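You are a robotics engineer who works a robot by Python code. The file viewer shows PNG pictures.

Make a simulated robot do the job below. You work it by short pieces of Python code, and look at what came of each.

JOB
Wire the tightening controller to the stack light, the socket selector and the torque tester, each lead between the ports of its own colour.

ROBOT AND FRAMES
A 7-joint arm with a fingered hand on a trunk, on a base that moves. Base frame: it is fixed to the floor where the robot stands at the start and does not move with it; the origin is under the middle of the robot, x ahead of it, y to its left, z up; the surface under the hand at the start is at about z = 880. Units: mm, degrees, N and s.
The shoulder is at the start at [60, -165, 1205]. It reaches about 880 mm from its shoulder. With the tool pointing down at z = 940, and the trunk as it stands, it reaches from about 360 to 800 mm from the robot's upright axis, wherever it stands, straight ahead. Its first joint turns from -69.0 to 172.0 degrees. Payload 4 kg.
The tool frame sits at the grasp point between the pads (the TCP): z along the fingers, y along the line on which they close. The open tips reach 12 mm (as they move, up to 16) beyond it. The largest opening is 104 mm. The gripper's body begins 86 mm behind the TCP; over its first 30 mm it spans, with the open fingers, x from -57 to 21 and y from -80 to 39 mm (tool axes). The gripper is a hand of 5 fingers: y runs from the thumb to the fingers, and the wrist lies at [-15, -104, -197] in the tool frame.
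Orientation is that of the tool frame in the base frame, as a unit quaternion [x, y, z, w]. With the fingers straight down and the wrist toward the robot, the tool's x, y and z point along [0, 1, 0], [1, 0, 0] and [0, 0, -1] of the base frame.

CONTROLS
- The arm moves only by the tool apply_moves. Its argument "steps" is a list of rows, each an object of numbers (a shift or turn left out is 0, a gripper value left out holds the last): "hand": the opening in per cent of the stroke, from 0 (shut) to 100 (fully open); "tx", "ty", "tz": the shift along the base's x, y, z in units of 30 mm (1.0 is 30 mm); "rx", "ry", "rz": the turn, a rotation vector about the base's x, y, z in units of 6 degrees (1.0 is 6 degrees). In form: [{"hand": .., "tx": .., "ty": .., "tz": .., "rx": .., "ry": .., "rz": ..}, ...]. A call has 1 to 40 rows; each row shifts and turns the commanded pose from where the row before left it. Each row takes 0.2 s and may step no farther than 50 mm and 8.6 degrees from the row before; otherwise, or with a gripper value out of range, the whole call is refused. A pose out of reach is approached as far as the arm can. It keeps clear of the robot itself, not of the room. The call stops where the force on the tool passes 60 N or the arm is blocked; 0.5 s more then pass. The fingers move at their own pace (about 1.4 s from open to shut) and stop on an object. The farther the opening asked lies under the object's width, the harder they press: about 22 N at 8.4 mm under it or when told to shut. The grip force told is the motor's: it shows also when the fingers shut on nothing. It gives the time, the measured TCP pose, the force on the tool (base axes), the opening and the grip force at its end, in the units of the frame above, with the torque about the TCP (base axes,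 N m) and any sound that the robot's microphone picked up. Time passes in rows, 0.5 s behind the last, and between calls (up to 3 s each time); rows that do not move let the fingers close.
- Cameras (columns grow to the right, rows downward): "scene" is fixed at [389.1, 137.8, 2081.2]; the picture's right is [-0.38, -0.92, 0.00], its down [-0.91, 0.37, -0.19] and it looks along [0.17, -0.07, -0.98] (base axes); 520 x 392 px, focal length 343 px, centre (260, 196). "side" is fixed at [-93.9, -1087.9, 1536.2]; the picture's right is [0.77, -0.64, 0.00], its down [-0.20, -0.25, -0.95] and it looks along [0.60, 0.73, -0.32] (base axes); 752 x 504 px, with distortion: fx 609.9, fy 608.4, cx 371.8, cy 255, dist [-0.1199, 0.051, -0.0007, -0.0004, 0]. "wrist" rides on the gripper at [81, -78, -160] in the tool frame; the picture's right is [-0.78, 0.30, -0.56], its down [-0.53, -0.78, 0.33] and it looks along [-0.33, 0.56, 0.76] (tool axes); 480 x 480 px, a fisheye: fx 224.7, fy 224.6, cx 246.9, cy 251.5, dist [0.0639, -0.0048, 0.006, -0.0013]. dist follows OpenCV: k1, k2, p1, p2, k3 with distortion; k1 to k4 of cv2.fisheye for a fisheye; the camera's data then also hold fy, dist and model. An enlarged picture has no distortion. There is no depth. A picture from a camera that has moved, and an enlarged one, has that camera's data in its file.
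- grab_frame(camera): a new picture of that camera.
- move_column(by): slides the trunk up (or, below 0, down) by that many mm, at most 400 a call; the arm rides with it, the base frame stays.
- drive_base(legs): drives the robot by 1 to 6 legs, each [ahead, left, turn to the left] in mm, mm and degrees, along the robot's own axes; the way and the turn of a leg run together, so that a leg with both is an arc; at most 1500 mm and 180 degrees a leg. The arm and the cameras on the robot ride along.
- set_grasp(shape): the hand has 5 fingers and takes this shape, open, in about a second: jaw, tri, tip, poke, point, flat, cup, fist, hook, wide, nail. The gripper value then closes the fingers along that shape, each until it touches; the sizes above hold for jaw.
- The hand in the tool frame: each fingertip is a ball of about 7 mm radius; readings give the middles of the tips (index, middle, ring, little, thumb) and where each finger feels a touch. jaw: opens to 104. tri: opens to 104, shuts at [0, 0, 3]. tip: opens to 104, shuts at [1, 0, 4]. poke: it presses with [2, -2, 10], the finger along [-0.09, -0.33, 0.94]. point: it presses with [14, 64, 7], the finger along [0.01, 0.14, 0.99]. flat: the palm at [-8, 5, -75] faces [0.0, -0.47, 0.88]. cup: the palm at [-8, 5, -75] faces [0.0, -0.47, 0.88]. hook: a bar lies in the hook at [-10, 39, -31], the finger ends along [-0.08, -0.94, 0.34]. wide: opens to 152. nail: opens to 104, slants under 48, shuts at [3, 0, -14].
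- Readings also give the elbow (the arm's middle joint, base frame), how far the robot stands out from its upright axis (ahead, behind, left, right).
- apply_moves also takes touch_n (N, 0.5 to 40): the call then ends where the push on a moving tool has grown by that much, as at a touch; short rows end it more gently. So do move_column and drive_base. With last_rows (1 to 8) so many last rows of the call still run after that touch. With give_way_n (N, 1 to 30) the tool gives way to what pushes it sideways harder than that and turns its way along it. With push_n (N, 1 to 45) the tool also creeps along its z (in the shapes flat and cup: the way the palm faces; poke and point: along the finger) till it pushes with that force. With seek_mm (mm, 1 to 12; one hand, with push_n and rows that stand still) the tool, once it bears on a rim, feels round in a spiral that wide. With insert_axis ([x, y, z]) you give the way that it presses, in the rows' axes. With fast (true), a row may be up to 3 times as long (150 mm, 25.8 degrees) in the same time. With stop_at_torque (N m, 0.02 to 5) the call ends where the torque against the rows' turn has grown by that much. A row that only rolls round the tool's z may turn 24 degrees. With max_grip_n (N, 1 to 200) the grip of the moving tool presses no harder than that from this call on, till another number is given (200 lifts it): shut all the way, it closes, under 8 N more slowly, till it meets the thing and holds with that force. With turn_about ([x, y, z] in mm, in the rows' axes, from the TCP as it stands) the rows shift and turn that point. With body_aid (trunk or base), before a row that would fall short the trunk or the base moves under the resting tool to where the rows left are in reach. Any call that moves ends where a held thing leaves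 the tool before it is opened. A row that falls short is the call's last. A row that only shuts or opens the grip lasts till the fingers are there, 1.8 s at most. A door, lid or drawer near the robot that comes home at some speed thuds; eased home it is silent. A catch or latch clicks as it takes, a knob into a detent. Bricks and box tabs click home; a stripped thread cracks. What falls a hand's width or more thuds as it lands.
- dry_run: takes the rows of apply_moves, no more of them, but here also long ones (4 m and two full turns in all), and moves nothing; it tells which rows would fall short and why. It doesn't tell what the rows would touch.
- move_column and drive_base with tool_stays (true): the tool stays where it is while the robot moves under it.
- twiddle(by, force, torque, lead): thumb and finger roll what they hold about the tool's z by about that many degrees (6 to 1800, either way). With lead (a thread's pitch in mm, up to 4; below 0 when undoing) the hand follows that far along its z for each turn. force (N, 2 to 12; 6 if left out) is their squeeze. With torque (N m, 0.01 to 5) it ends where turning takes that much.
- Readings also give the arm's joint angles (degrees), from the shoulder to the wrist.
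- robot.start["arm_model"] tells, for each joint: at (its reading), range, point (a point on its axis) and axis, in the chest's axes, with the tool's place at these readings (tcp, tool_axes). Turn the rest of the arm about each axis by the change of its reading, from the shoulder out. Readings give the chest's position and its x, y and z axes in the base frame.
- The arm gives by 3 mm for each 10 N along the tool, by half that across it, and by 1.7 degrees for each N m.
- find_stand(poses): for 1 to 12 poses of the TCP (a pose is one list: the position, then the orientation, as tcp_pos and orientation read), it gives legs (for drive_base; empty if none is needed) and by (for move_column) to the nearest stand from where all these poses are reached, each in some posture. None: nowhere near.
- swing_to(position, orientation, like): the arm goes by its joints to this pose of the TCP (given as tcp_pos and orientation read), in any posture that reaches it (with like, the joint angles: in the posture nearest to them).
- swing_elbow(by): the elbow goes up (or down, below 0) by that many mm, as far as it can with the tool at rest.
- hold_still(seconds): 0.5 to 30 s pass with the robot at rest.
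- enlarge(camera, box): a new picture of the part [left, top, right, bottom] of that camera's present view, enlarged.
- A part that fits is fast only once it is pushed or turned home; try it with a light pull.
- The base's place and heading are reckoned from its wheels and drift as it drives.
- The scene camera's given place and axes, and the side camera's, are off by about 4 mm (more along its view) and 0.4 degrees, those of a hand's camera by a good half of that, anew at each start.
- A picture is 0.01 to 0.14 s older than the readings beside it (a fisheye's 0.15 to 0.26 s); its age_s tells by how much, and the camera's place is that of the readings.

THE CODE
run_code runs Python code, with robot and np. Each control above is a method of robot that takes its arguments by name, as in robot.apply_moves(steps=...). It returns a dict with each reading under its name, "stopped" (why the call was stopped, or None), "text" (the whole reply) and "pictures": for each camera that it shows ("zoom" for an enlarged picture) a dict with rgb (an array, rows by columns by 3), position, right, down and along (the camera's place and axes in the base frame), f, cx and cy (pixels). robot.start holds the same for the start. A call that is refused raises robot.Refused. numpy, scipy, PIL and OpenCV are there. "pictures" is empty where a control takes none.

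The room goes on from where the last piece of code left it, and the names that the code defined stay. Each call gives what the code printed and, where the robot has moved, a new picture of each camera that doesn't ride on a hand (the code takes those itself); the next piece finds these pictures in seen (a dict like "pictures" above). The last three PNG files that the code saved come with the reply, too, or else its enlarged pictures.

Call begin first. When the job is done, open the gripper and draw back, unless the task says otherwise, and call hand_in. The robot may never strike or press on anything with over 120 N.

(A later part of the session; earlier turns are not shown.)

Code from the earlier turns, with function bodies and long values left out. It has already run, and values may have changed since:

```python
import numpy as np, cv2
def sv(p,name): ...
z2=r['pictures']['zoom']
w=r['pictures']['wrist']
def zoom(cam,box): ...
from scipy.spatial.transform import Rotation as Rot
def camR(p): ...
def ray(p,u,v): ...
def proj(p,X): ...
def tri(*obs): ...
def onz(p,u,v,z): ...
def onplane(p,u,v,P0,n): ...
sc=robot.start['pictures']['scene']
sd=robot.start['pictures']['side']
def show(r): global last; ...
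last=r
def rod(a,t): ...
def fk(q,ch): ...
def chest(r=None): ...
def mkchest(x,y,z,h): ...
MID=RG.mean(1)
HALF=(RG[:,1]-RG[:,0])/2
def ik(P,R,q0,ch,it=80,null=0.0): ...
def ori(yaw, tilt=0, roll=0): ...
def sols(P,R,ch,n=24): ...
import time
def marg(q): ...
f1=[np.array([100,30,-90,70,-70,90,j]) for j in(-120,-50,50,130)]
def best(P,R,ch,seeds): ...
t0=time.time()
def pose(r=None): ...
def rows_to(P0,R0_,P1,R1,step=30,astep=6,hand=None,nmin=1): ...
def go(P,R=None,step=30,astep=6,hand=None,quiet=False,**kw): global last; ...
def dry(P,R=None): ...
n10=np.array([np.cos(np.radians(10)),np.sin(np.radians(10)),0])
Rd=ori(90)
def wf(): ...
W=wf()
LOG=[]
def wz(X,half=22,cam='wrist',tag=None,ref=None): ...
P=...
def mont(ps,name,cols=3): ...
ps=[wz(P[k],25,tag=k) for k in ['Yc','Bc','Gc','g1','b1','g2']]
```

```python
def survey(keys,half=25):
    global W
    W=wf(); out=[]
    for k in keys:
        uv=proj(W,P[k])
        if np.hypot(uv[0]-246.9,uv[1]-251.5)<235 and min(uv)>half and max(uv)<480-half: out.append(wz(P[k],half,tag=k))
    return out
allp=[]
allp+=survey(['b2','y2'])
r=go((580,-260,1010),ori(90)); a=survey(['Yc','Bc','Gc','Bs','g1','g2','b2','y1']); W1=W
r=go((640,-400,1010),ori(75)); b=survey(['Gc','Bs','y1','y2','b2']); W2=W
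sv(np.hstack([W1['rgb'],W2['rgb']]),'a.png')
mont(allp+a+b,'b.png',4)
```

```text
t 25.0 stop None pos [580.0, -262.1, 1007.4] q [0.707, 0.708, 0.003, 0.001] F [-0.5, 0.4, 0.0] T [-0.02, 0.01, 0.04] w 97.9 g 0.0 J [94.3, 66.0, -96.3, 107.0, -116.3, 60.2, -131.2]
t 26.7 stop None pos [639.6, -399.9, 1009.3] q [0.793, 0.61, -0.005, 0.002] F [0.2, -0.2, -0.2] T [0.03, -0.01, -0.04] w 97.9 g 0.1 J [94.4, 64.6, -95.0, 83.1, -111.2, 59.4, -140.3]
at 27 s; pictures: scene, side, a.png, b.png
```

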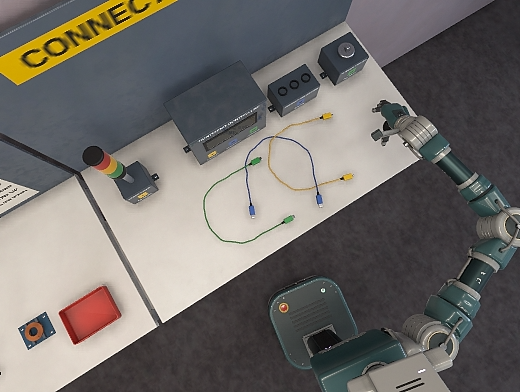

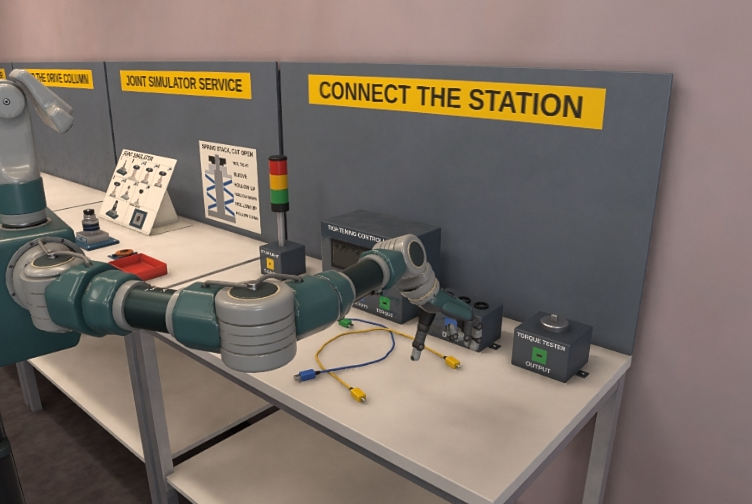

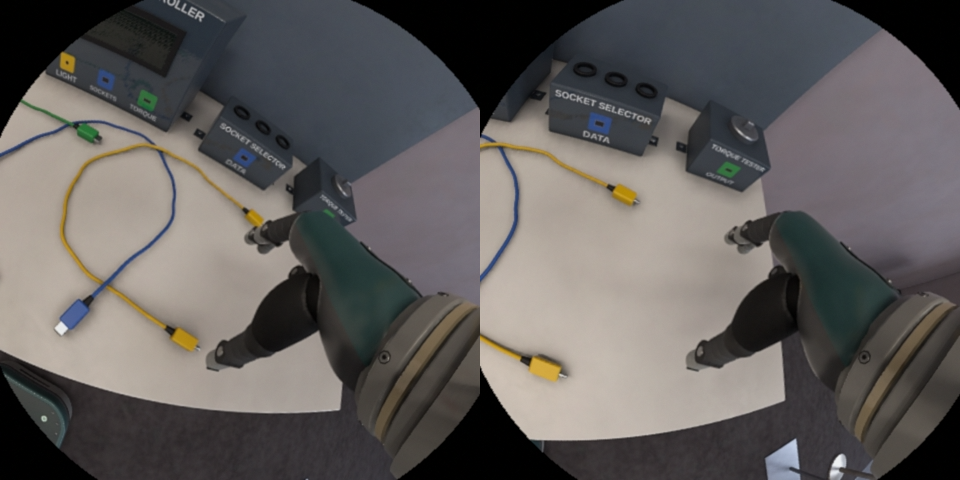

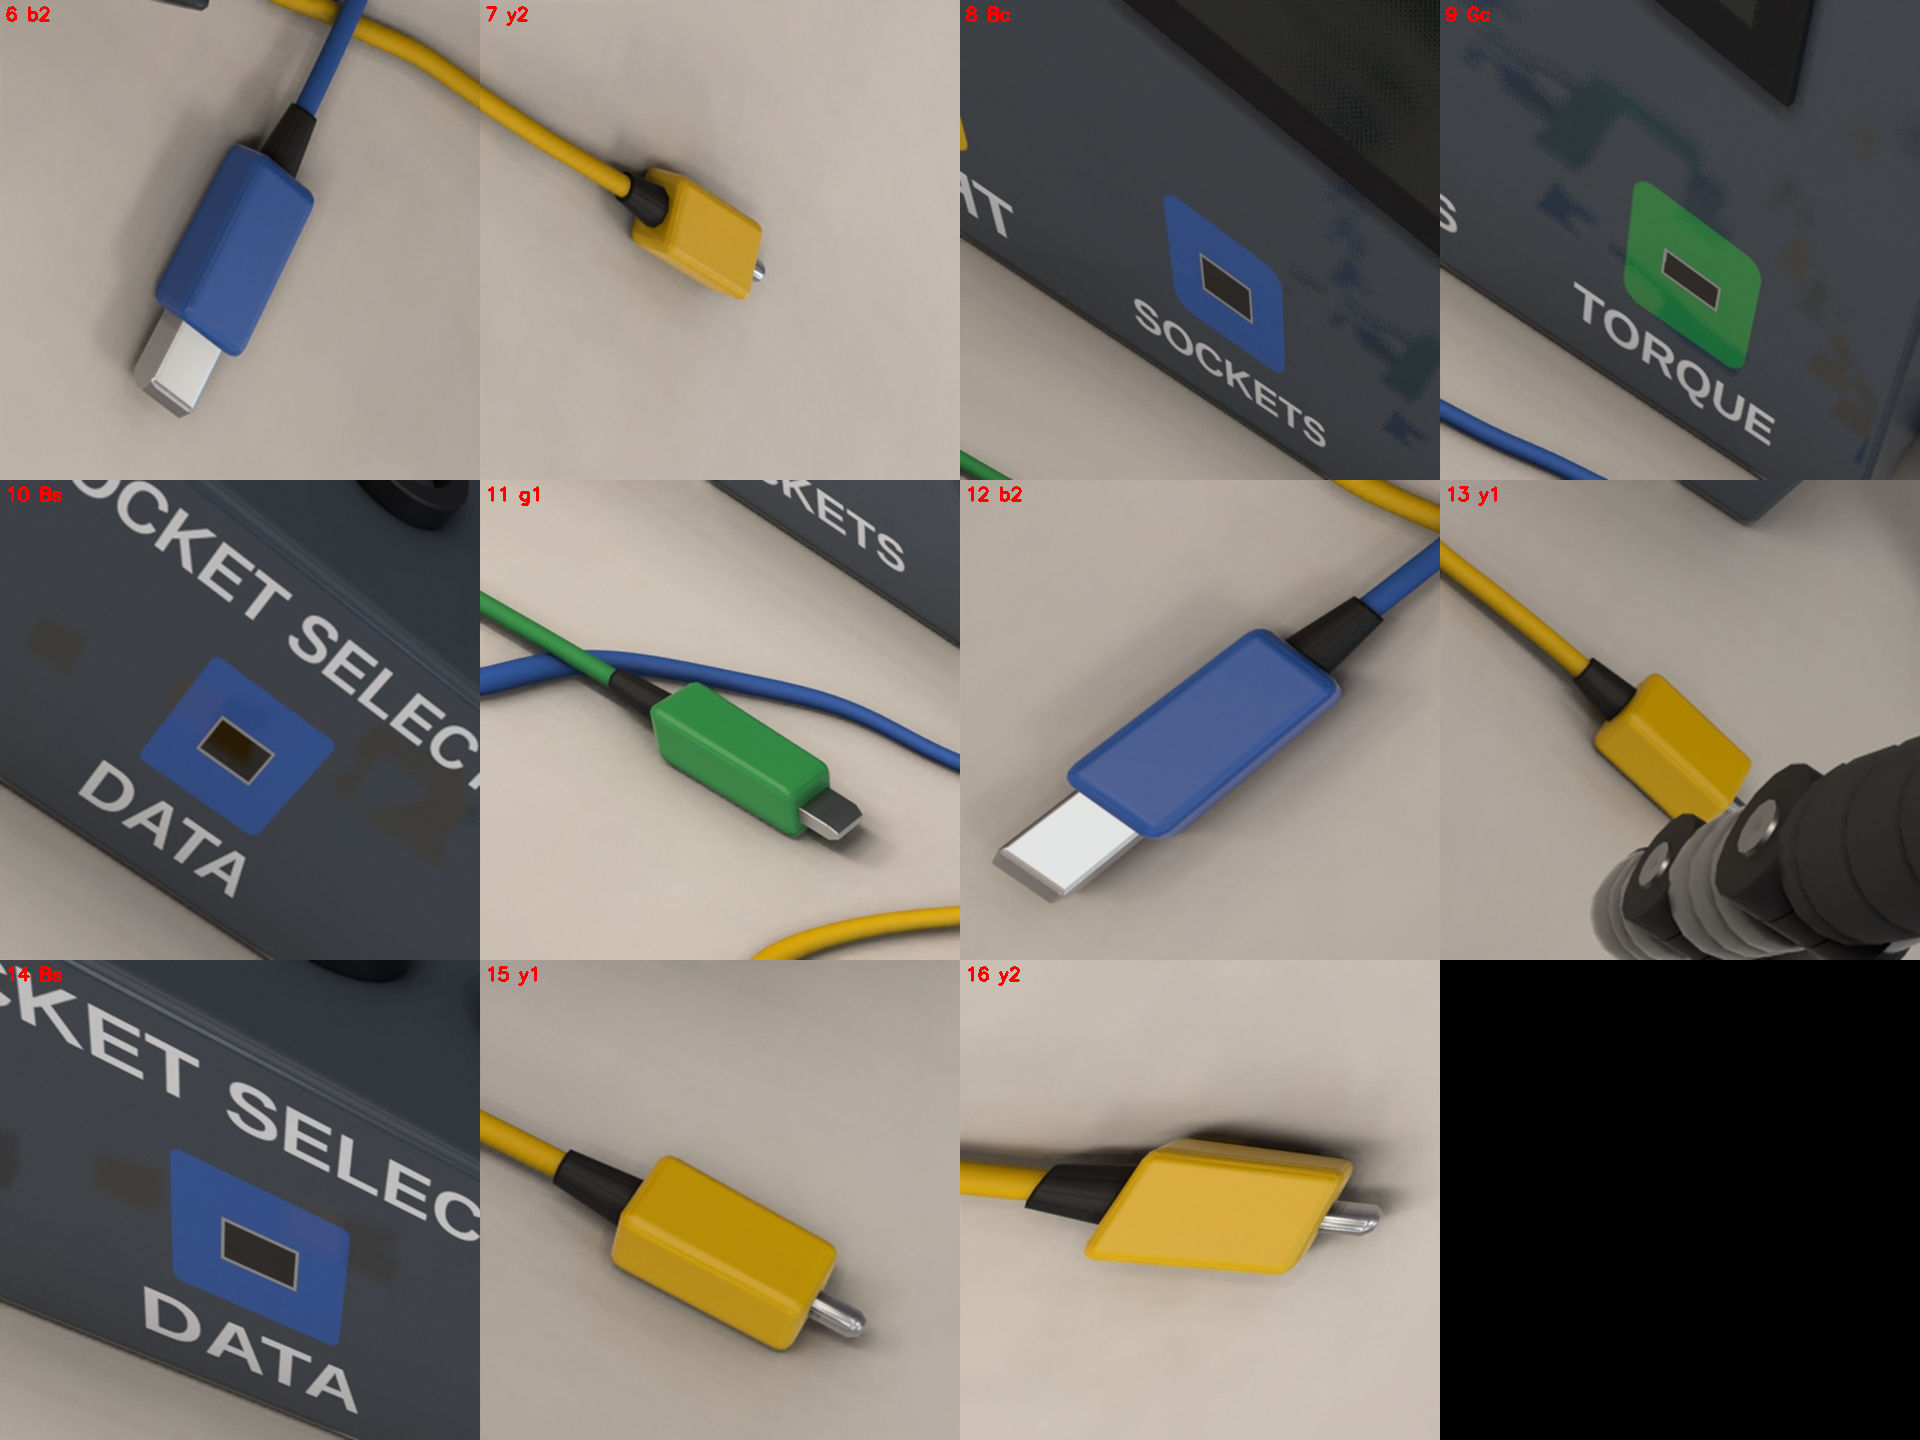

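```python
from scipy import ndimage as ndi
from scipy.optimize import least_squares
def cmask(rgb,c):
    hsv=cv2.cvtColor(cv2.GaussianBlur(rgb,(3,3),0),cv2.COLOR_RGB2HSV).astype(float); h,s,v=hsv[...,0],hsv[...,1],hsv[...,2]
    c=c.lower()
    if c=='y': return (h>14)&(h<32)&(s>115)&(v>70)
    if c=='g': return (h>42)&(h<82)&(s>62)&(v>50)
    if c=='b': return (h>102)&(h<122)&(s>78)&(v>62)
def projN(p,X):
    d=np.linalg.solve(camR(p),(np.asarray(X,float).reshape(-1,3)-p['position']).T).T
    return np.c_[p['cx']+p['f']*d[:,0]/d[:,2],p['cy']+p.get('fy',p['f'])*d[:,1]/d[:,2]],d[:,2]
def rect(p,X0,e1,e2,half=25,res=8):
    g=(np.arange(2*half*res)+0.5)/res-half
    A,B=np.meshgrid(g,g)
    X=np.array(X0,float)+A[...,None]*e1+B[...,None]*e2
    uv,_=projN(p,X); uv=uv.reshape(A.shape+(2,)).astype(np.float32)
    return cv2.remap(p['rgb'],uv[...,0]-0.5,uv[...,1]-0.5,cv2.INTER_LINEAR),g
def port_px(p,key,X0=None,n=None):
    n=n10 if n is None else n
    X0=np.array(P[key] if X0 is None else X0,float)
    e1=np.array([n[1],-n[0],0]); e2=np.array([0,0,-1.])
    im,g=rect(p,X0,e1,e2,32,8)
    m=cmask(im,key[0]); 
    if key[0]=='B': m&=im[...,2]>92
    m=ndi.binary_opening(m,iterations=2)
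    lab,nn=ndi.label(m)
    if nn==0: return None
    k=1+np.argmax(ndi.sum(m,lab,range(1,nn+1))); m=lab==k
    f=ndi.binary_fill_holes(m); hole=ndi.binary_opening(f&~m,iterations=3)
    lab,nn=ndi.label(hole)
    if nn==0: return None
    k=1+np.argmax(ndi.sum(hole,lab,range(1,nn+1))); hole=lab==k
    ys,xs=np.nonzero(hole); a,b=g[xs].mean(),g[ys].mean()
    X=X0+a*e1+b*e2
    p['hole']=(np.std(g[xs])*12**.5,np.std(g[ys])*12**.5); yy,xx=np.nonzero(f); p['patch']=(np.ptp(g[xx]),np.ptp(g[yy]),g[xx].mean()-a,g[yy].mean()-b)
    p['uv']=projN(p,X)[0][0]; p['rim']=im
    return p['uv']
P['Gt']=tuple(onplane(W2,730-480,170,n10*809,n10)); print(P['Gt'])
c=survey(['Gt'])
r=go((650,-330,1020),ori(40,10)); c+=survey(['Bs','Gt','y1','y2','b2','Gc'])
r=go((650,-150,1020),ori(20,25)); c+=survey(['Yc','Bc','Gc','Bs','g1','y1','b1'])
sv(W,'a.png'); mont(c,'b.png',4)
for p in LOG:
    if p['tag'][0].isupper(): print(p['id'],p['tag'],port_px(p,p['tag']),np.array(p.get('hole')),np.array(p.get('patch')))
```

```text
(np.float64(899.9131241357007), np.float64(-444.8156192829754), np.float64(916.4665929496463))
t 28.5 stop None pos [650.2, -329.0, 1021.6] q [0.938, 0.336, 0.082, -0.031] F [-0.1, 0.3, -0.8] T [0.0, 0.04, -0.02] w 97.9 g 0.1 J [95.8, 56.2, -96.0, 89.8, -123.6, 77.4, -88.0]
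t 30.1 stop None pos [648.8, -148.8, 1017.5] q [0.962, 0.169, 0.213, -0.037] F [0.3, -0.2, 0.2] T [-0.01, -0.01, -0.01] w 97.9 g 0.0 J [91.1, 36.4, -93.1, 97.3, -132.5, 96.2, -42.2]
0 Yc [249.23 280.23] [6.88 6.8 ] [33.12 33.5   0.14 -0.3 ]
1 Bc [238.75 284.88] [14.75 11.01] [33.25 33.75  0.05 -0.31]
2 Gc [226.95 272.38] [15.04  7.22] [33.62 33.75 -0.04 -0.29]
8 Bc [266.87 289.2 ] [14.66 10.98] [32.75 33.12  0.3  -0.22]
9 Gc [251.04 280.53] [14.84  7.16] [33.25 33.38  0.21 -0.22]
10 Bs [235.75 271.24] [14.67 10.83] [33.   33.    0.04 -0.15]
14 Bs [260.06 295.36] [14.71 10.98] [33.   33.5   0.12 -0.18]
17 Gt [228.58 251.75] [15.34  7.28] [34.38 34.38 -0.09 -0.25]
18 Bs [284.5  259.42] [14.49 10.8 ] [33.   33.62  0.1  -0.29]
19 Gt [264.09 259.36] [15.6   7.27] [35.   34.75 -0.29 -0.4 ]
22 Gc [279.09 233.27] [14.8  7.1] [32.75 33.75  0.14 -0.48]
23 Bs [271.46 271.75] [15.01 10.96] [34.   34.12 -0.16 -0.37]
at 30 s; pictures: scene, side, a.png, b.png
```

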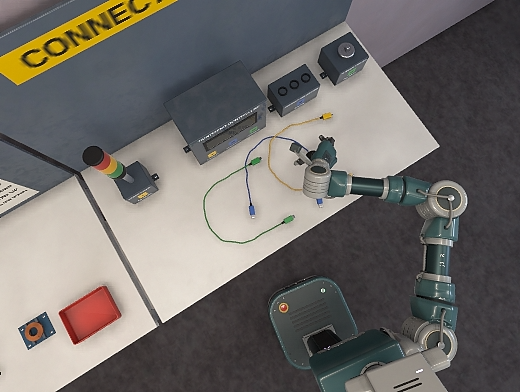

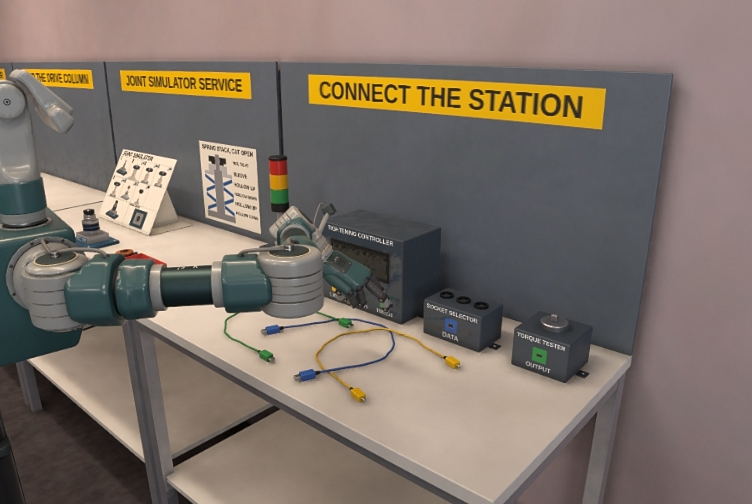

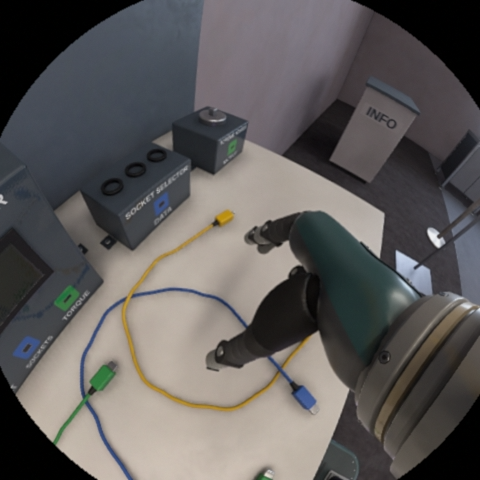

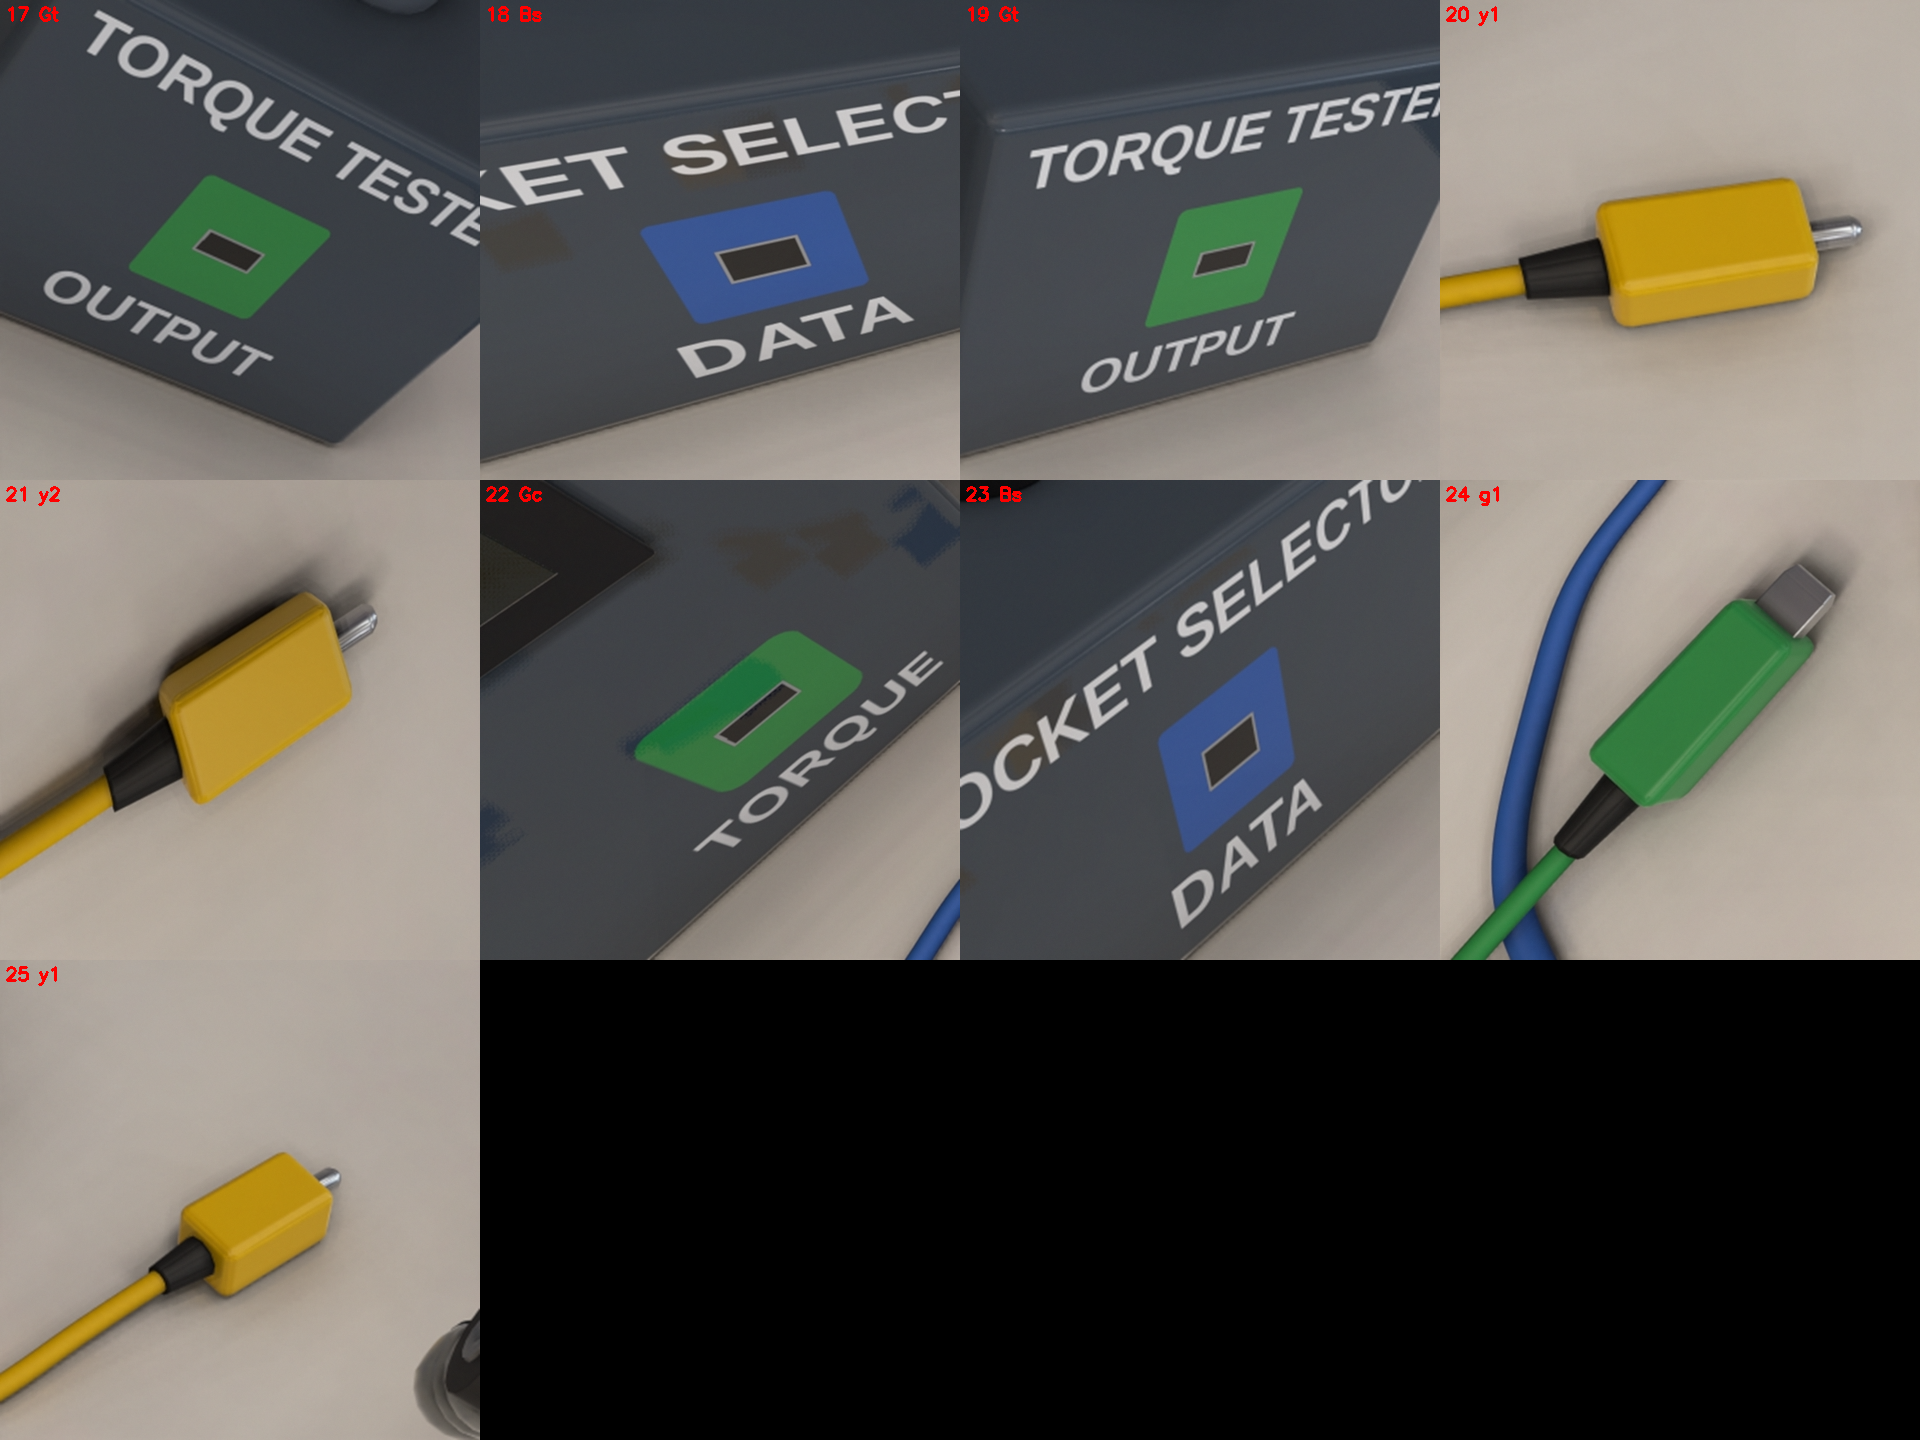

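```python
ANG=np.radians(np.arange(0,360,10)); DIRS=np.c_[np.cos(ANG),np.sin(ANG)]
def plug_hull(p,c,near=None):
    m=cmask(p['rgb'],c); m=ndi.binary_opening(m,iterations=2)
    lab,nn=ndi.label(m)
    if nn==0: return None
    dt=ndi.distance_transform_edt(m)
    k=lab.flat[np.argmax(dt)] if near is None else lab[int(near[1]),int(near[0])]
    m=lab==k; ys,xs=np.nonzero(m)
    pts=cv2.convexHull(np.c_[xs,ys].astype(np.int32))[:,0,:]+0.5
    p['hull']=pts; p['sup']=(pts@DIRS.T).max(0)+0.5; p['mask']=m
    return pts
SG=np.array([[a,b,c] for a in(-1,1) for b in(-1,1) for c in(-1,1)],float)
def box_sup(p,C,R,dims,rr=2.0):
    cs=C+(SG*(np.array(dims)/2-rr))@R.T
    cR=camR(p); d=np.linalg.solve(cR,(cs-p['position']).T).T
    x=d[:,:2]/d[:,2:3]; s=x@DIRS.T   # 8 x n
    # sphere support in a pinhole picture
    s=s+rr/d[:,2:3]*np.sqrt(1+s**2)
    return s.max(0)*p['f']+DIRS@[p['cx'],p['cy']], d[:,2].mean()
CAL=np.zeros(6)
def cc(p,cal=None,dp=None):
    cal=CAL if cal is None else cal
    R=camR(p); U,_,Vt=np.linalg.svd(R); R=U@Vt
    pos=p['position']+R@cal[:3]; R2=R@Rot.from_rotvec(cal[3:],degrees=True).as_matrix()
    if dp is not None:
        pos=pos+dp[:3]; R2=Rot.from_rotvec(dp[3:],degrees=True).as_matrix()@R2
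    q=dict(p); q['position']=pos; q['right'],q['down'],q['along']=R2.T
    return q
def eul(y,p=0,r=0): return Rot.from_euler('ZYX',[y,-p,r],degrees=True).as_matrix()
obs=[p for p in LOG if p['id']!=13]
for p in obs:
    if p['tag'][0].islower(): plug_hull(p,p['tag'][0])
views=[]
for p in obs:
    k=tuple(np.round(p['position'],1))
    if k not in views: views.append(k)
    p['view']=views.index(k)
print(len(views))
ports=['Yc','Bc','Gc','Bs','Gt']; plugs=['g1','g2','b1','b2','y1','y2']; yaw0={'g1':-85,'g2':-85,'b1':166,'b2':166,'y1':-100,'y2':-100}
def unpack(x):
    cal=x[:6]; i=6
    pp={k:x[i+3*j:i+3*j+3] for j,k in enumerate(ports)}; i+=15
    pl={k:x[i+3*j:i+3*j+3] for j,k in enumerate(plugs)}; i+=18
    dm={k:x[i+3*j:i+3*j+3] for j,k in enumerate('gby')}; i+=9
    zt=x[i]; rr=x[i+1]; i+=2
    return cal,pp,pl,dm,zt,rr,x[i:].reshape(-1,6)
def res(x):
    cal,pp,pl,dm,zt,rr,dv=unpack(x); out=[cal[:3]/2.5,cal[3:]/0.25,(dv[:,:3]/0.7).ravel(),(dv[:,3:]/0.15).ravel()]
    for p in obs:
        q=cc(p,cal,dv[p['view']]); k=p['tag']
        if k in pp: out.append((projN(q,pp[k])[0][0]-p['uv'])/1.5)
        else:
            d=dm[k[0]]; s,_=box_sup(q,np.array([pl[k][0],pl[k][1],zt+d[2]/2]),eul(pl[k][2]),d,rr); out.append((s-p['sup'])/4)
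    out.append([(pp['Yc'][2]-pp['Gc'][2])/.2,(pp['Bc'][2]-pp['Gc'][2])/.2,*((pp['Yc']+pp['Gc']-2*pp['Bc'])[:2]/0.3)])
    return np.concatenate(out)
x0=np.r_[np.zeros(6),np.ravel([P[k] for k in ports]),np.ravel([(P[k][0],P[k][1],yaw0[k]) for k in plugs]),[32,20,16,36,20,18,30,18,16],880,2,np.zeros(6*len(views))]
s=least_squares(res,x0,loss='soft_l1'); cal,pp,pl,dm,zt,rr,dv=unpack(s.x)
print('cost',s.cost,'cal',cal); print(pp);print(pl);print(dm,zt,rr);print(dv)
d=pp['Yc']-pp['Gc']; print(np.degrees(np.arctan2(-d[0],d[1])))
```

```text
5
cost 22.808881615421402 cal [ 2.23 -1.15  1.52  0.03  0.09 -0.06]
{'Yc': array([794.11, 146.21, 925.91]), 'Bc': array([807.81,  62.26, 925.92]), 'Gc': array([821.5 , -21.69, 925.91]), 'Bs': array([ 853.8 , -219.33,  925.6 ]), 'Gt': array([ 887.57, -440.03,  927.06])}
{'g1': array([721.9 ,  12.43, -84.21]), 'g2': array([483.36, -12.5 , -83.89]), 'b1': array([562.45,  92.64, 166.66]), 'b2': array([ 506.63, -141.18,  166.14]), 'y1': array([ 779.39, -296.99,  -97.75]), 'y2': array([ 541.72, -267.44,  -97.19])}
{'g': array([31.61, 17.75, 16.54]), 'b': array([31.73, 17.62, 15.77]), 'y': array([31.84, 17.83, 16.15])} 881.1768204509191 2.5141280312021226
[[-0.12  0.07  0.77 -0.03 -0.03 -0.07]
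 [-0.07  0.13  0.1   0.02  0.06 -0.17]
 [ 1.09 -0.24 -0.51  0.06 -0.05 -0.23]
 [-1.08  0.42 -0.08 -0.03  0.13  0.27]
 [ 0.2  -0.38 -0.12 -0.38 -0.06  0.46]]
9.2626885550842
at 30 s; pictures: none, as the robot has not moved
```

```python
CAL=cal.copy()
for k in ports: P[k]=pp[k].copy()
ZT=881.2; DIM=np.array([31.8,17.8,16.1]); PL={k:v.copy() for k,v in pl.items()}
for k in plugs: P[k]=np.array([pl[k][0],pl[k][1],ZT+8])
YAW=9.3; n10=np.array([np.cos(np.radians(YAW)),np.sin(np.radians(YAW)),0]); v10=np.array([-n10[1],n10[0],0])
for k in P: print(k,np.array([np.dot(P[k],n10),np.dot(P[k],v10),P[k][2]]))
tp,tR=pose(); cp=tp+tR@[81,-78,-160]
a=wz(cp+[0,-30,-50],60,'side',tag='cam'); b=wz(cp+[0,-40,-50],40,'scene',tag='cam')
for q in(a,b):
    im=q['rgb'].copy()
    for X in [cp,tp,tp+tR@[-15,-104,-197]]:
        cv2.circle(im,tuple(int(x) for x in proj(q,X)),3,(255,0,0),-1)
    sv(im,'a.png' if q is a else 'b.png'); print(q['f'],np.linalg.norm(cp-q['position']))
W0=LOG[0]
Wa=cc(w); 
print(onplane(Wa,72,152,P['Gc'],n10),onplane(Wa,180,203,P['Gc'],n10))
```

```text
Yc [807.3   15.96 925.91]
Bc [807.25 -69.1  925.92]
Gc [ 807.19 -154.16  925.91]
Bs [ 807.14 -354.42  925.6 ]
Ys [808.34 295.25 927.  ]
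g1 [ 714.43 -104.39  889.2 ]
g2 [474.98 -90.45 889.2 ]
b1 [570.03   0.53 889.2 ]
b2 [ 477.16 -221.2   889.2 ]
y1 [ 721.15 -419.04  889.2 ]
y2 [ 491.38 -351.47  889.2 ]
Gt [ 804.79 -577.68  927.06]
2536.6 1290.512197702905
1681.4 940.1614190912201
[ 786.19  193.94 1104.18] [ 828.51  -64.49 1114.12]
at 30 s; pictures: a.png, b.png
```

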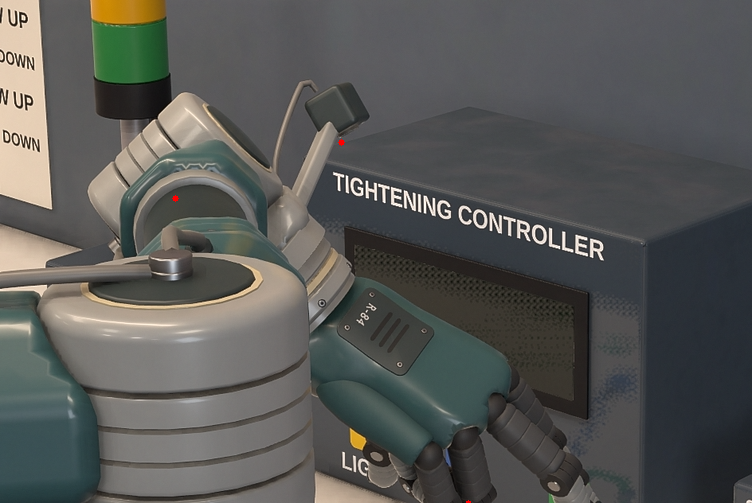

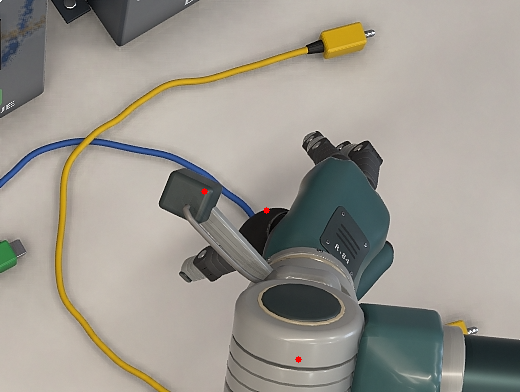

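```python
def fish(p):
    q=dict(w); 
    for k in('position','right','down','along'): q[k]=p[k]
    return q
Wb=cc(fish(LOG[0]))
print(onplane(Wb,163,50,P['Gc'],n10),onplane(Wb,329,165,P['Gc'],n10),onplane(Wb,127,158,P['Gc'],n10),onplane(Wb,251,225,P['Gc'],n10))
r=go((600,-60,1080),ori(75,0)); W=wf()
def B(u,v,z): return u*n10+v*v10+np.array([0,0,z])
def toB(X): return np.array([np.dot(X,n10),np.dot(X,v10),X[2]])
c=[wz(B(807,60,1100),25,tag='tl'),wz(B(807,-215,1100),25,tag='tr'),wz(B(807,60,885),25,tag='bl'),wz(B(807,-215,885),25,tag='br')]
ims=[]
for p,X in zip(c,[B(807.2,60,1100),B(807.2,-215,1100),B(807.2,60,885),B(807.2,-215,885)]):
    im,g=rect(cc(p),X,-v10,np.array([0,0,-1.]),30,8)
    for k in range(0,480,80): cv2.line(im,(k,0),(k,479),(255,0,0),1); cv2.line(im,(0,k),(479,k),(255,0,0),1)
    ims.append(im)
mont(ims,'a.png',2); sv(W,'b.png')
```

```text
[ 785.79  196.35 1097.8 ] [ 829.06  -67.87 1098.36] [785.61 197.45 890.79] [830.01 -73.67 888.45]
t 32.8 stop None pos [602.3, -62.0, 1082.2] q [0.791, 0.612, 0.002, -0.002] F [-0.4, 0.0, 0.1] T [0.02, 0.03, 0.03] w 97.9 g 0.1 J [102.1, 33.1, -92.1, 99.9, -116.0, 86.8, -98.4]
at 33 s; pictures: scene, side, a.png, b.png
```

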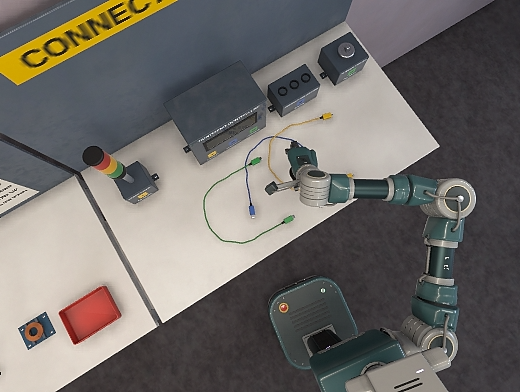

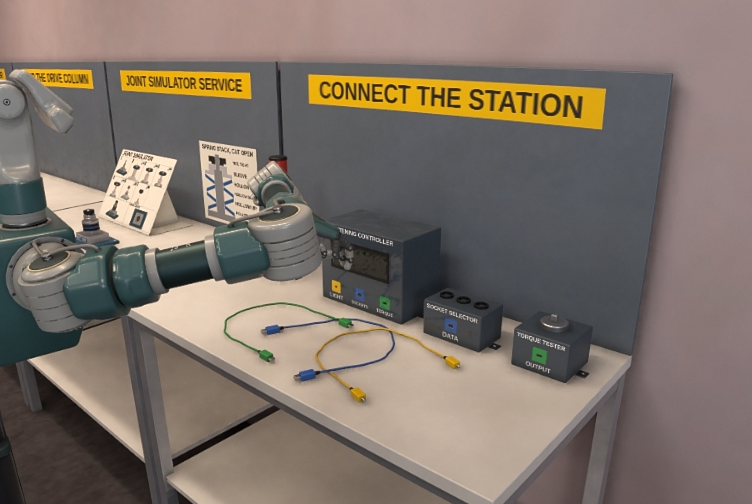

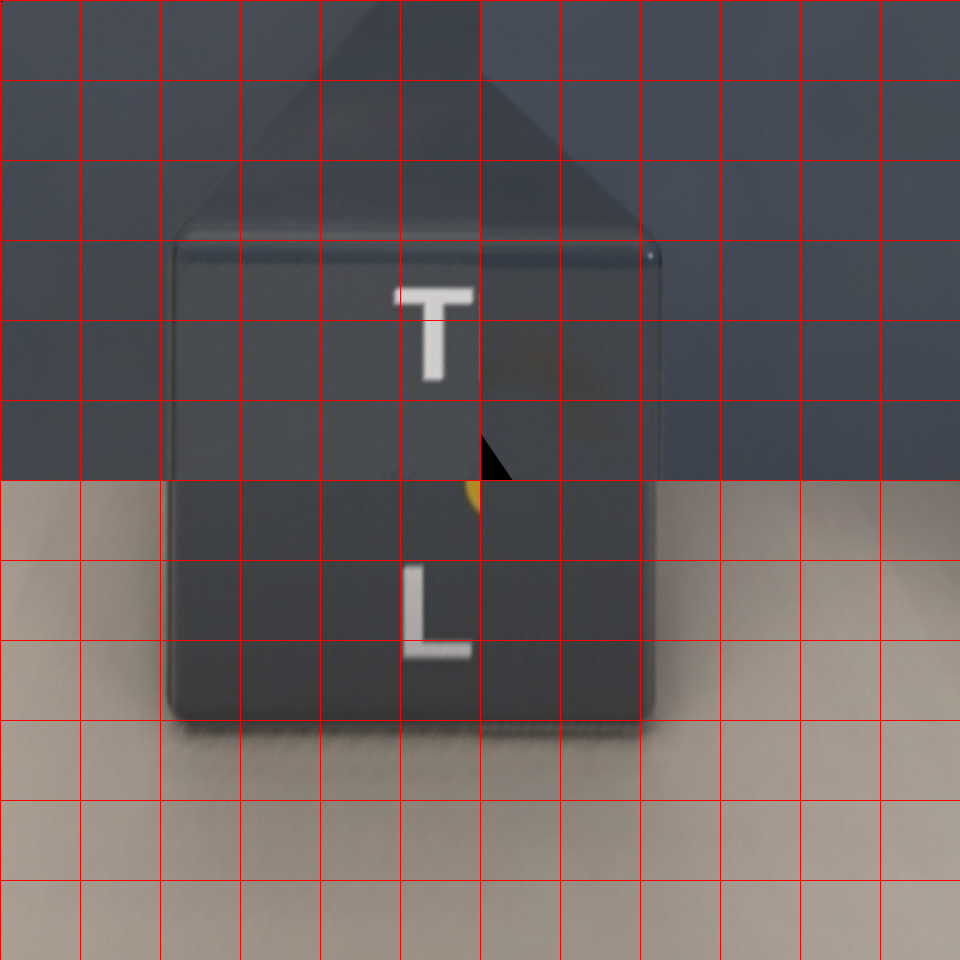

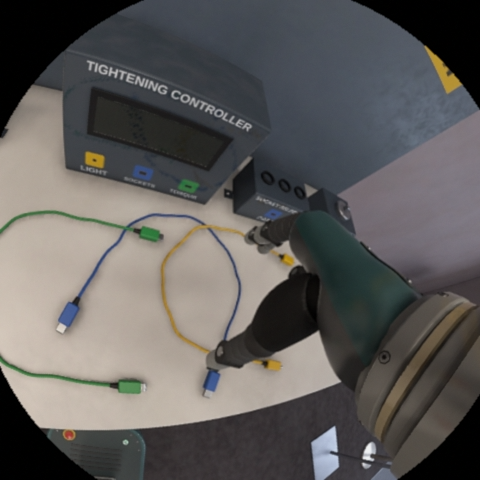

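```python
def oB(yb,t=0,roll=0): return ori(yb+YAW,t,roll)
def chB(u,v,z,h=0):
    X=B(u,v,z); return mkchest(X[0],X[1],z,YAW+h)
seeds=[np.array([90,40,-95,70,-100,80,j]) for j in(-120,-40,40,120)]
tests=[('y1pick',(721,-419,892),73,0),('y1lay',(600,100,892),130,0),('y1re',(600,100,892),-50,23),('Yc',(790,16,929),0,23),('Bc',(790,-69,929),0,23),('Gc',(790,-154,929),0,23),('Bs',(790,-354,929),0,23),
 ('b2',(477,-221,892),157,23),('b1',(570,0,892),157,23),('y2',(491,-351,892),-106,23),('g2',(475,-90,892),-93,23),('g1',(714,-104,892),87,0)]
for v,z in [(100,1300),(200,1300),(150,1380)]:
    print('stand',v,z)
    for n,X,yb,t in tests:
        q=best(B(*X),oB(yb,t),chB(130,v,z),seeds)
        if q is None: print('  ',n,'--'); continue
        print('  ',n,q.round(0),'m',marg(q).round(0),'elb',toB(fk(q,chB(130,v,z))[2][3]).round(0))
```

```text
stand 100 1300
   y1pick [  68.   65.  -98.   61. -102.   26. -154.] m 18.0 elb [ 336. -362. 1239.]
   y1lay [  66.   41.  -99.  110. -145.   46. -130.] m 19.0 elb [ 433. -268. 1187.]
   y1re [  79.   -4. -118.   66.  -86.  103.   39.] m 12.0 elb [ 517.  -21. 1226.]
   Yc [  83.   10. -116.   65. -122.   87.  -17.] m 28.0 elb [ 521. -103. 1250.]
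   Bc [  83.   22. -115.   72. -126.   84.  -19.] m 31.0 elb [ 506. -172. 1255.]
   Gc [  82.   33. -113.   75. -131.   80.  -25.] m 33.0 elb [ 479. -230. 1254.]
   Bs [  77.   49. -105.   64. -134.   63.  -44.] m 30.0 elb [ 416. -307. 1244.]
   b2 [ 46.  78. -79.  89. -49.  62. 107.] m 53.0 elb [ 253. -391. 1242.]
   b1 [ 61.  52. -90.  91. -63.  48. 138.] m 34.0 elb [ 384. -318. 1194.]
   y2 [  71.   62. -105.   77.  -88.  100.   40.] m 15.0 elb [ 353. -353. 1240.]
   g2 [  76.   37. -112.   98.  -80.   95.   72.] m 20.0 elb [ 458. -254. 1225.]
   g1 [  67.   52.  -95.   95. -145.   49. -110.] m 19.0 elb [ 394. -317. 1211.]
stand 200 1300
   y1pick [ 62.  56. -86.  27. -64.  33. 155.] m 17.0 elb [ 372. -231. 1206.]
   y1lay [  67.   55. -101.  112. -138.   35. -142.] m 26.0 elb [ 379. -231. 1217.]
   y1re [  82.   11. -121.   80.  -90.   99.   39.] m 16.0 elb [ 519.  -11. 1243.]
   Yc [  83.   24. -115.   73. -127.   83.  -20.] m 32.0 elb [ 502.  -83. 1255.]
   Bc [  82.   34. -112.   75. -131.   79.  -26.] m 33.0 elb [ 474. -138. 1253.]
   Gc [  80.   43. -109.   73. -134.   73.  -33.] m 30.0 elb [ 444. -179. 1249.]
   Bs [  74.   50. -103.   48. -128.   51.  -59.] m 36.0 elb [ 409. -212. 1235.]
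   b2 [ 46.  77. -79.  70. -44.  75.  93.] m 40.0 elb [ 257. -290. 1240.]
   b1 [ 57.  60. -84.  85. -57.  58. 124.] m 48.0 elb [ 345. -247. 1201.]
   y2 [  69.   63. -103.   61.  -92.   99.   22.] m 16.0 elb [ 346. -256. 1236.]
   g2 [  75.   51. -111.   98.  -86.   98.   60.] m 17.0 elb [ 407. -213. 1235.]
   g1 [  66.   61.  -94.   90. -136.   39. -124.] m 28.0 elb [ 353. -250. 1226.]
stand 150 1380
   y1pick [ 57.  50. -94.  28. -57.  22. 157.] m 15.0 elb [ 380. -262. 1253.]
   y1lay [  54.   44.  -95.  101. -150.   35. -137.] m 14.0 elb [ 394. -234. 1226.]
   y1re [  68.    1. -116.   60.  -98.   99.   35.] m 16.0 elb [ 499.   -0. 1246.]
   Yc [  73.   13. -115.   58. -129.   79.  -18.] m 32.0 elb [ 506.  -69. 1278.]
   Bc [  74.   23. -114.   63. -133.   75.  -21.] m 31.0 elb [ 491. -130. 1284.]
   Gc [  73.   32. -112.   63. -136.   69.  -26.] m 28.0 elb [ 468. -179. 1286.]
   Bs [  68.   42. -106.   43. -131.   48.  -49.] m 33.0 elb [ 429. -227. 1276.]
   b2 [ 39.  69. -78.  68. -45.  65.  92.] m 50.0 elb [ 277. -323. 1275.]
   b1 [ 49.  50. -83.  77. -60.  51. 122.] m 50.0 elb [ 367. -259. 1230.]
   y2 [  59.   55. -100.   56.  -92.   93.   27.] m 22.0 elb [ 367. -278. 1269.]
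   g2 [  64.   40. -109.   87.  -90.   93.   62.] m 22.0 elb [ 430. -214. 1255.]
   g1 [  55.   51.  -89.   82. -149.   38. -114.] m 15.0 elb [ 375. -264. 1249.]
at 33 s; pictures: none, as the robot has not moved
```

```python
r=go((500,-200,1080),ori(75,0))
r=robot.move_column(by=60); show(r)
def drive_to(u,v,h=0):
    x,y,hd=last['robot x, y, heading']; X=B(u,v,0)+OFF
    dh=YAW+h-hd
    legs=[]
    if abs(dh)>0.5: legs.append([0,0,float(dh)]); hd+=dh
    d=Rot.from_euler('z',-hd,degrees=True).apply(X-[x,y,0])
    legs.append([float(d[0]),float(d[1]),0])
    print(legs)
    r=robot.drive_base(legs=legs); show(r); print(r['robot x, y, heading'],r['chest position'],r['stands out'])
    return r
OFF=np.zeros(3)
r=drive_to(125,30)
```

```text
t 34.4 stop None pos [499.3, -199.3, 1079.2] q [0.794, 0.609, 0.002, 0.002] F [-0.2, 0.1, -0.2] T [0.03, -0.01, 0.01] w 97.9 g 0.0 J [104.1, 62.6, -91.9, 125.2, -115.1, 86.8, -102.6]
t 35.4 stop None pos [499.3, -198.8, 1140.5] q [0.794, 0.608, 0.002, 0.001] F [-0.6, 0.9, -0.4] T [-0.01, 0.0, 0.02] w 97.9 g 0.0 J [105.5, 62.4, -93.3, 125.1, -114.6, 86.4, -102.4]
[[0, 0, 9.100000000000001], [125.8448588353711, 27.733678410221664, 0]]
t 38.0 stop None pos [646.6, -68.9, 1138.2] q [0.742, 0.67, 0.001, 0.001] F [0.7, -1.2, 0.3] T [0.02, 0.01, -0.01] w 97.9 g 0.1 J [105.6, 62.5, -93.2, 125.1, -114.5, 86.5, -102.5]
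[116.7, 48.7, 9.2] [124.8, 44.2, 1261.4] [573.0, 240.0, 240.0, 527.0]
at 38 s; pictures: scene, side
```

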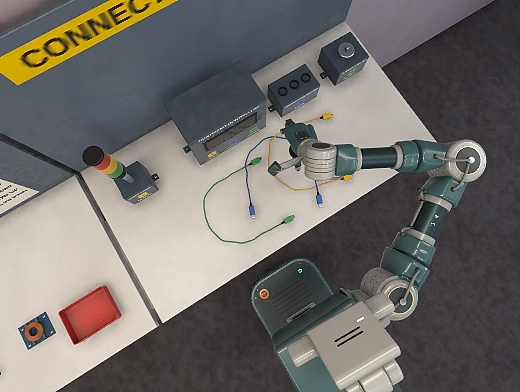

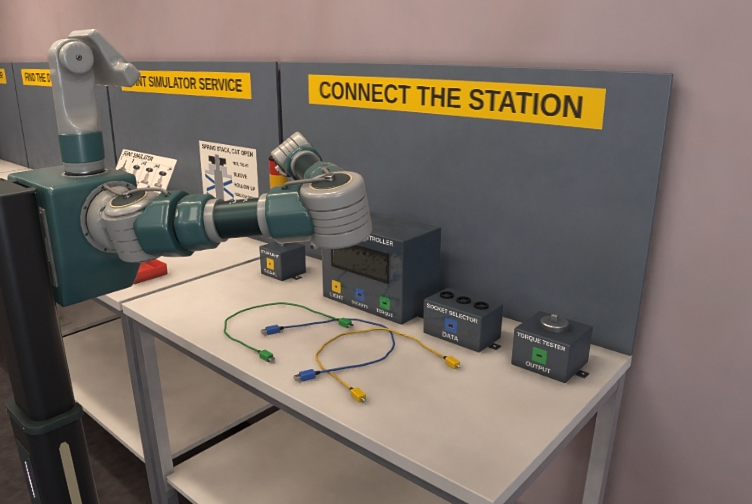

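```python
PB={k:toB(np.array(P[k])) for k in P}
O=np.zeros(3)
def setframe(o,yaw):
    global O,YAW,n10,v10
    O=np.array(o,float);YAW=yaw;n10=np.array([np.cos(np.radians(YAW)),np.sin(np.radians(YAW)),0]); v10=np.array([-n10[1],n10[0],0])
    for k in PB: P[k]=B(*PB[k])
def B(u,v,z): return O+u*n10+v*v10+np.array([0,0,z])
def toB(X):
    X=np.array(X)-O; return np.array([X@n10,X@v10,X[2]])
def see_ports(keys,half=25):
    ps=survey(keys,half); out=[]
    for p in ps:
        q=cc(p); uv=port_px(q,p['tag'])
        if uv is not None and abs(q['patch'][0]-33.3)<3 and abs(q['patch'][1]-33.3)<5:
            p['uv']=uv; p['patch']=q['patch']; out.append(p)
    return out
def relocate(ps,apply=True,syaw=0.5):
    c0=np.mean([PB[p['tag']] for p in ps],0); C0=B(*c0)
    def fr(x):
        Rz=eul(YAW+x[3]); return Rz,C0+x[:3]-Rz@c0
    def f(x):
        Rz,o=fr(x); out=[x[:2]/15,[x[2]/1.5],[x[3]/syaw]]
        for p in ps:
            oo,d=ray(cc(p),*p['uv']); X=o+Rz@PB[p['tag']]; e=(X-oo)-d*((X-oo)@d); out.append(e/0.8)
        return np.concatenate(out)
    s=least_squares(f,np.zeros(4)); Rz,o=fr(s.x)
    print('shift',s.x,'res',np.linalg.norm(s.fun[4:].reshape(-1,3),axis=1)*0.8)
    if apply: setframe(o,YAW+s.x[3])
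def fit_plug(ps,x0,free=(0,1,3),z=None):
    # x: X,Y,Z,yaw,pitch,roll
    x0=np.array(x0,float); free=list(free)
    qs=[cc(p) for p in ps]
    def f(y):
        x=x0.copy(); x[free]=y
        return np.concatenate([(box_sup(q,x[:3],eul(*x[3:]),DIM,2.5)[0]-q['sup']) for q in qs])
    s=least_squares(f,x0[free],loss='soft_l1',f_scale=2); x=x0.copy(); x[free]=s.x
    return x,np.sqrt(np.mean(s.fun**2))
def drawbox(p,x):
    q=cc(p); im=p['rgb'].copy(); cs=x[:3]+(SG*DIM/2)@eul(*x[3:]).T; uv,_=projN(q,cs)
    for i in range(8):
        for j in range(i):
            if np.abs(SG[i]-SG[j]).sum()==2: cv2.line(im,tuple(int(a) for a in uv[i]),tuple(int(a) for a in uv[j]),(255,0,0),1)
    uv,_=projN(q,[x[:3],x[:3]+eul(*x[3:])@[28,0,0]]); cv2.line(im,tuple(int(a) for a in uv[0]),tuple(int(a) for a in uv[1]),(255,0,255),1)
    return im
def see_plug(k,yaw,half=30):
    global W
    W=wf(); p=wz(P[k],half,tag=k); plug_hull(p,k[0])
    x,e=fit_plug([p],[*P[k][:2],B(0,0,ZT+8.05)[2],yaw+YAW,0,0]); PB[k]=toB(x[:3]); P[k]=x[:3].copy(); PY[k]=x[3]-YAW
    print(k,'bench',PB[k],'yaw',round(PY[k],1),'rms',round(e,2)); return p,x
PY={k:PL[k][2]-YAW for k in PL}
ps=see_ports(['Yc','Bc','Gc'])
r=go(B(680,-419,1010),oB(70),hand=45)
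ps+=see_ports(['Gc','Bs','Gt'])
relocate(ps)
p,x=see_plug('y1',PY['y1']); sv(np.hstack([W['rgb'],drawbox(p,x)]),'a.png')
```

```text
t 40.5 stop None pos [738.2, -305.9, 1009.9] q [0.77, 0.638, 0.0, 0.0] F [0.1, -0.8, 0.4] T [0.0, 0.01, -0.02] w 45.9 g 0.0 J [88.9, 79.8, -97.5, 97.1, -118.3, 53.8, -132.1]
shift [-0.17  2.61  0.16 -0.12] res [0.26 0.49 1.   1.53]
y1 bench [ 721.46 -420.79  889.25] yaw -106.6 rms 0.54
at 41 s; pictures: scene, side, a.png
```

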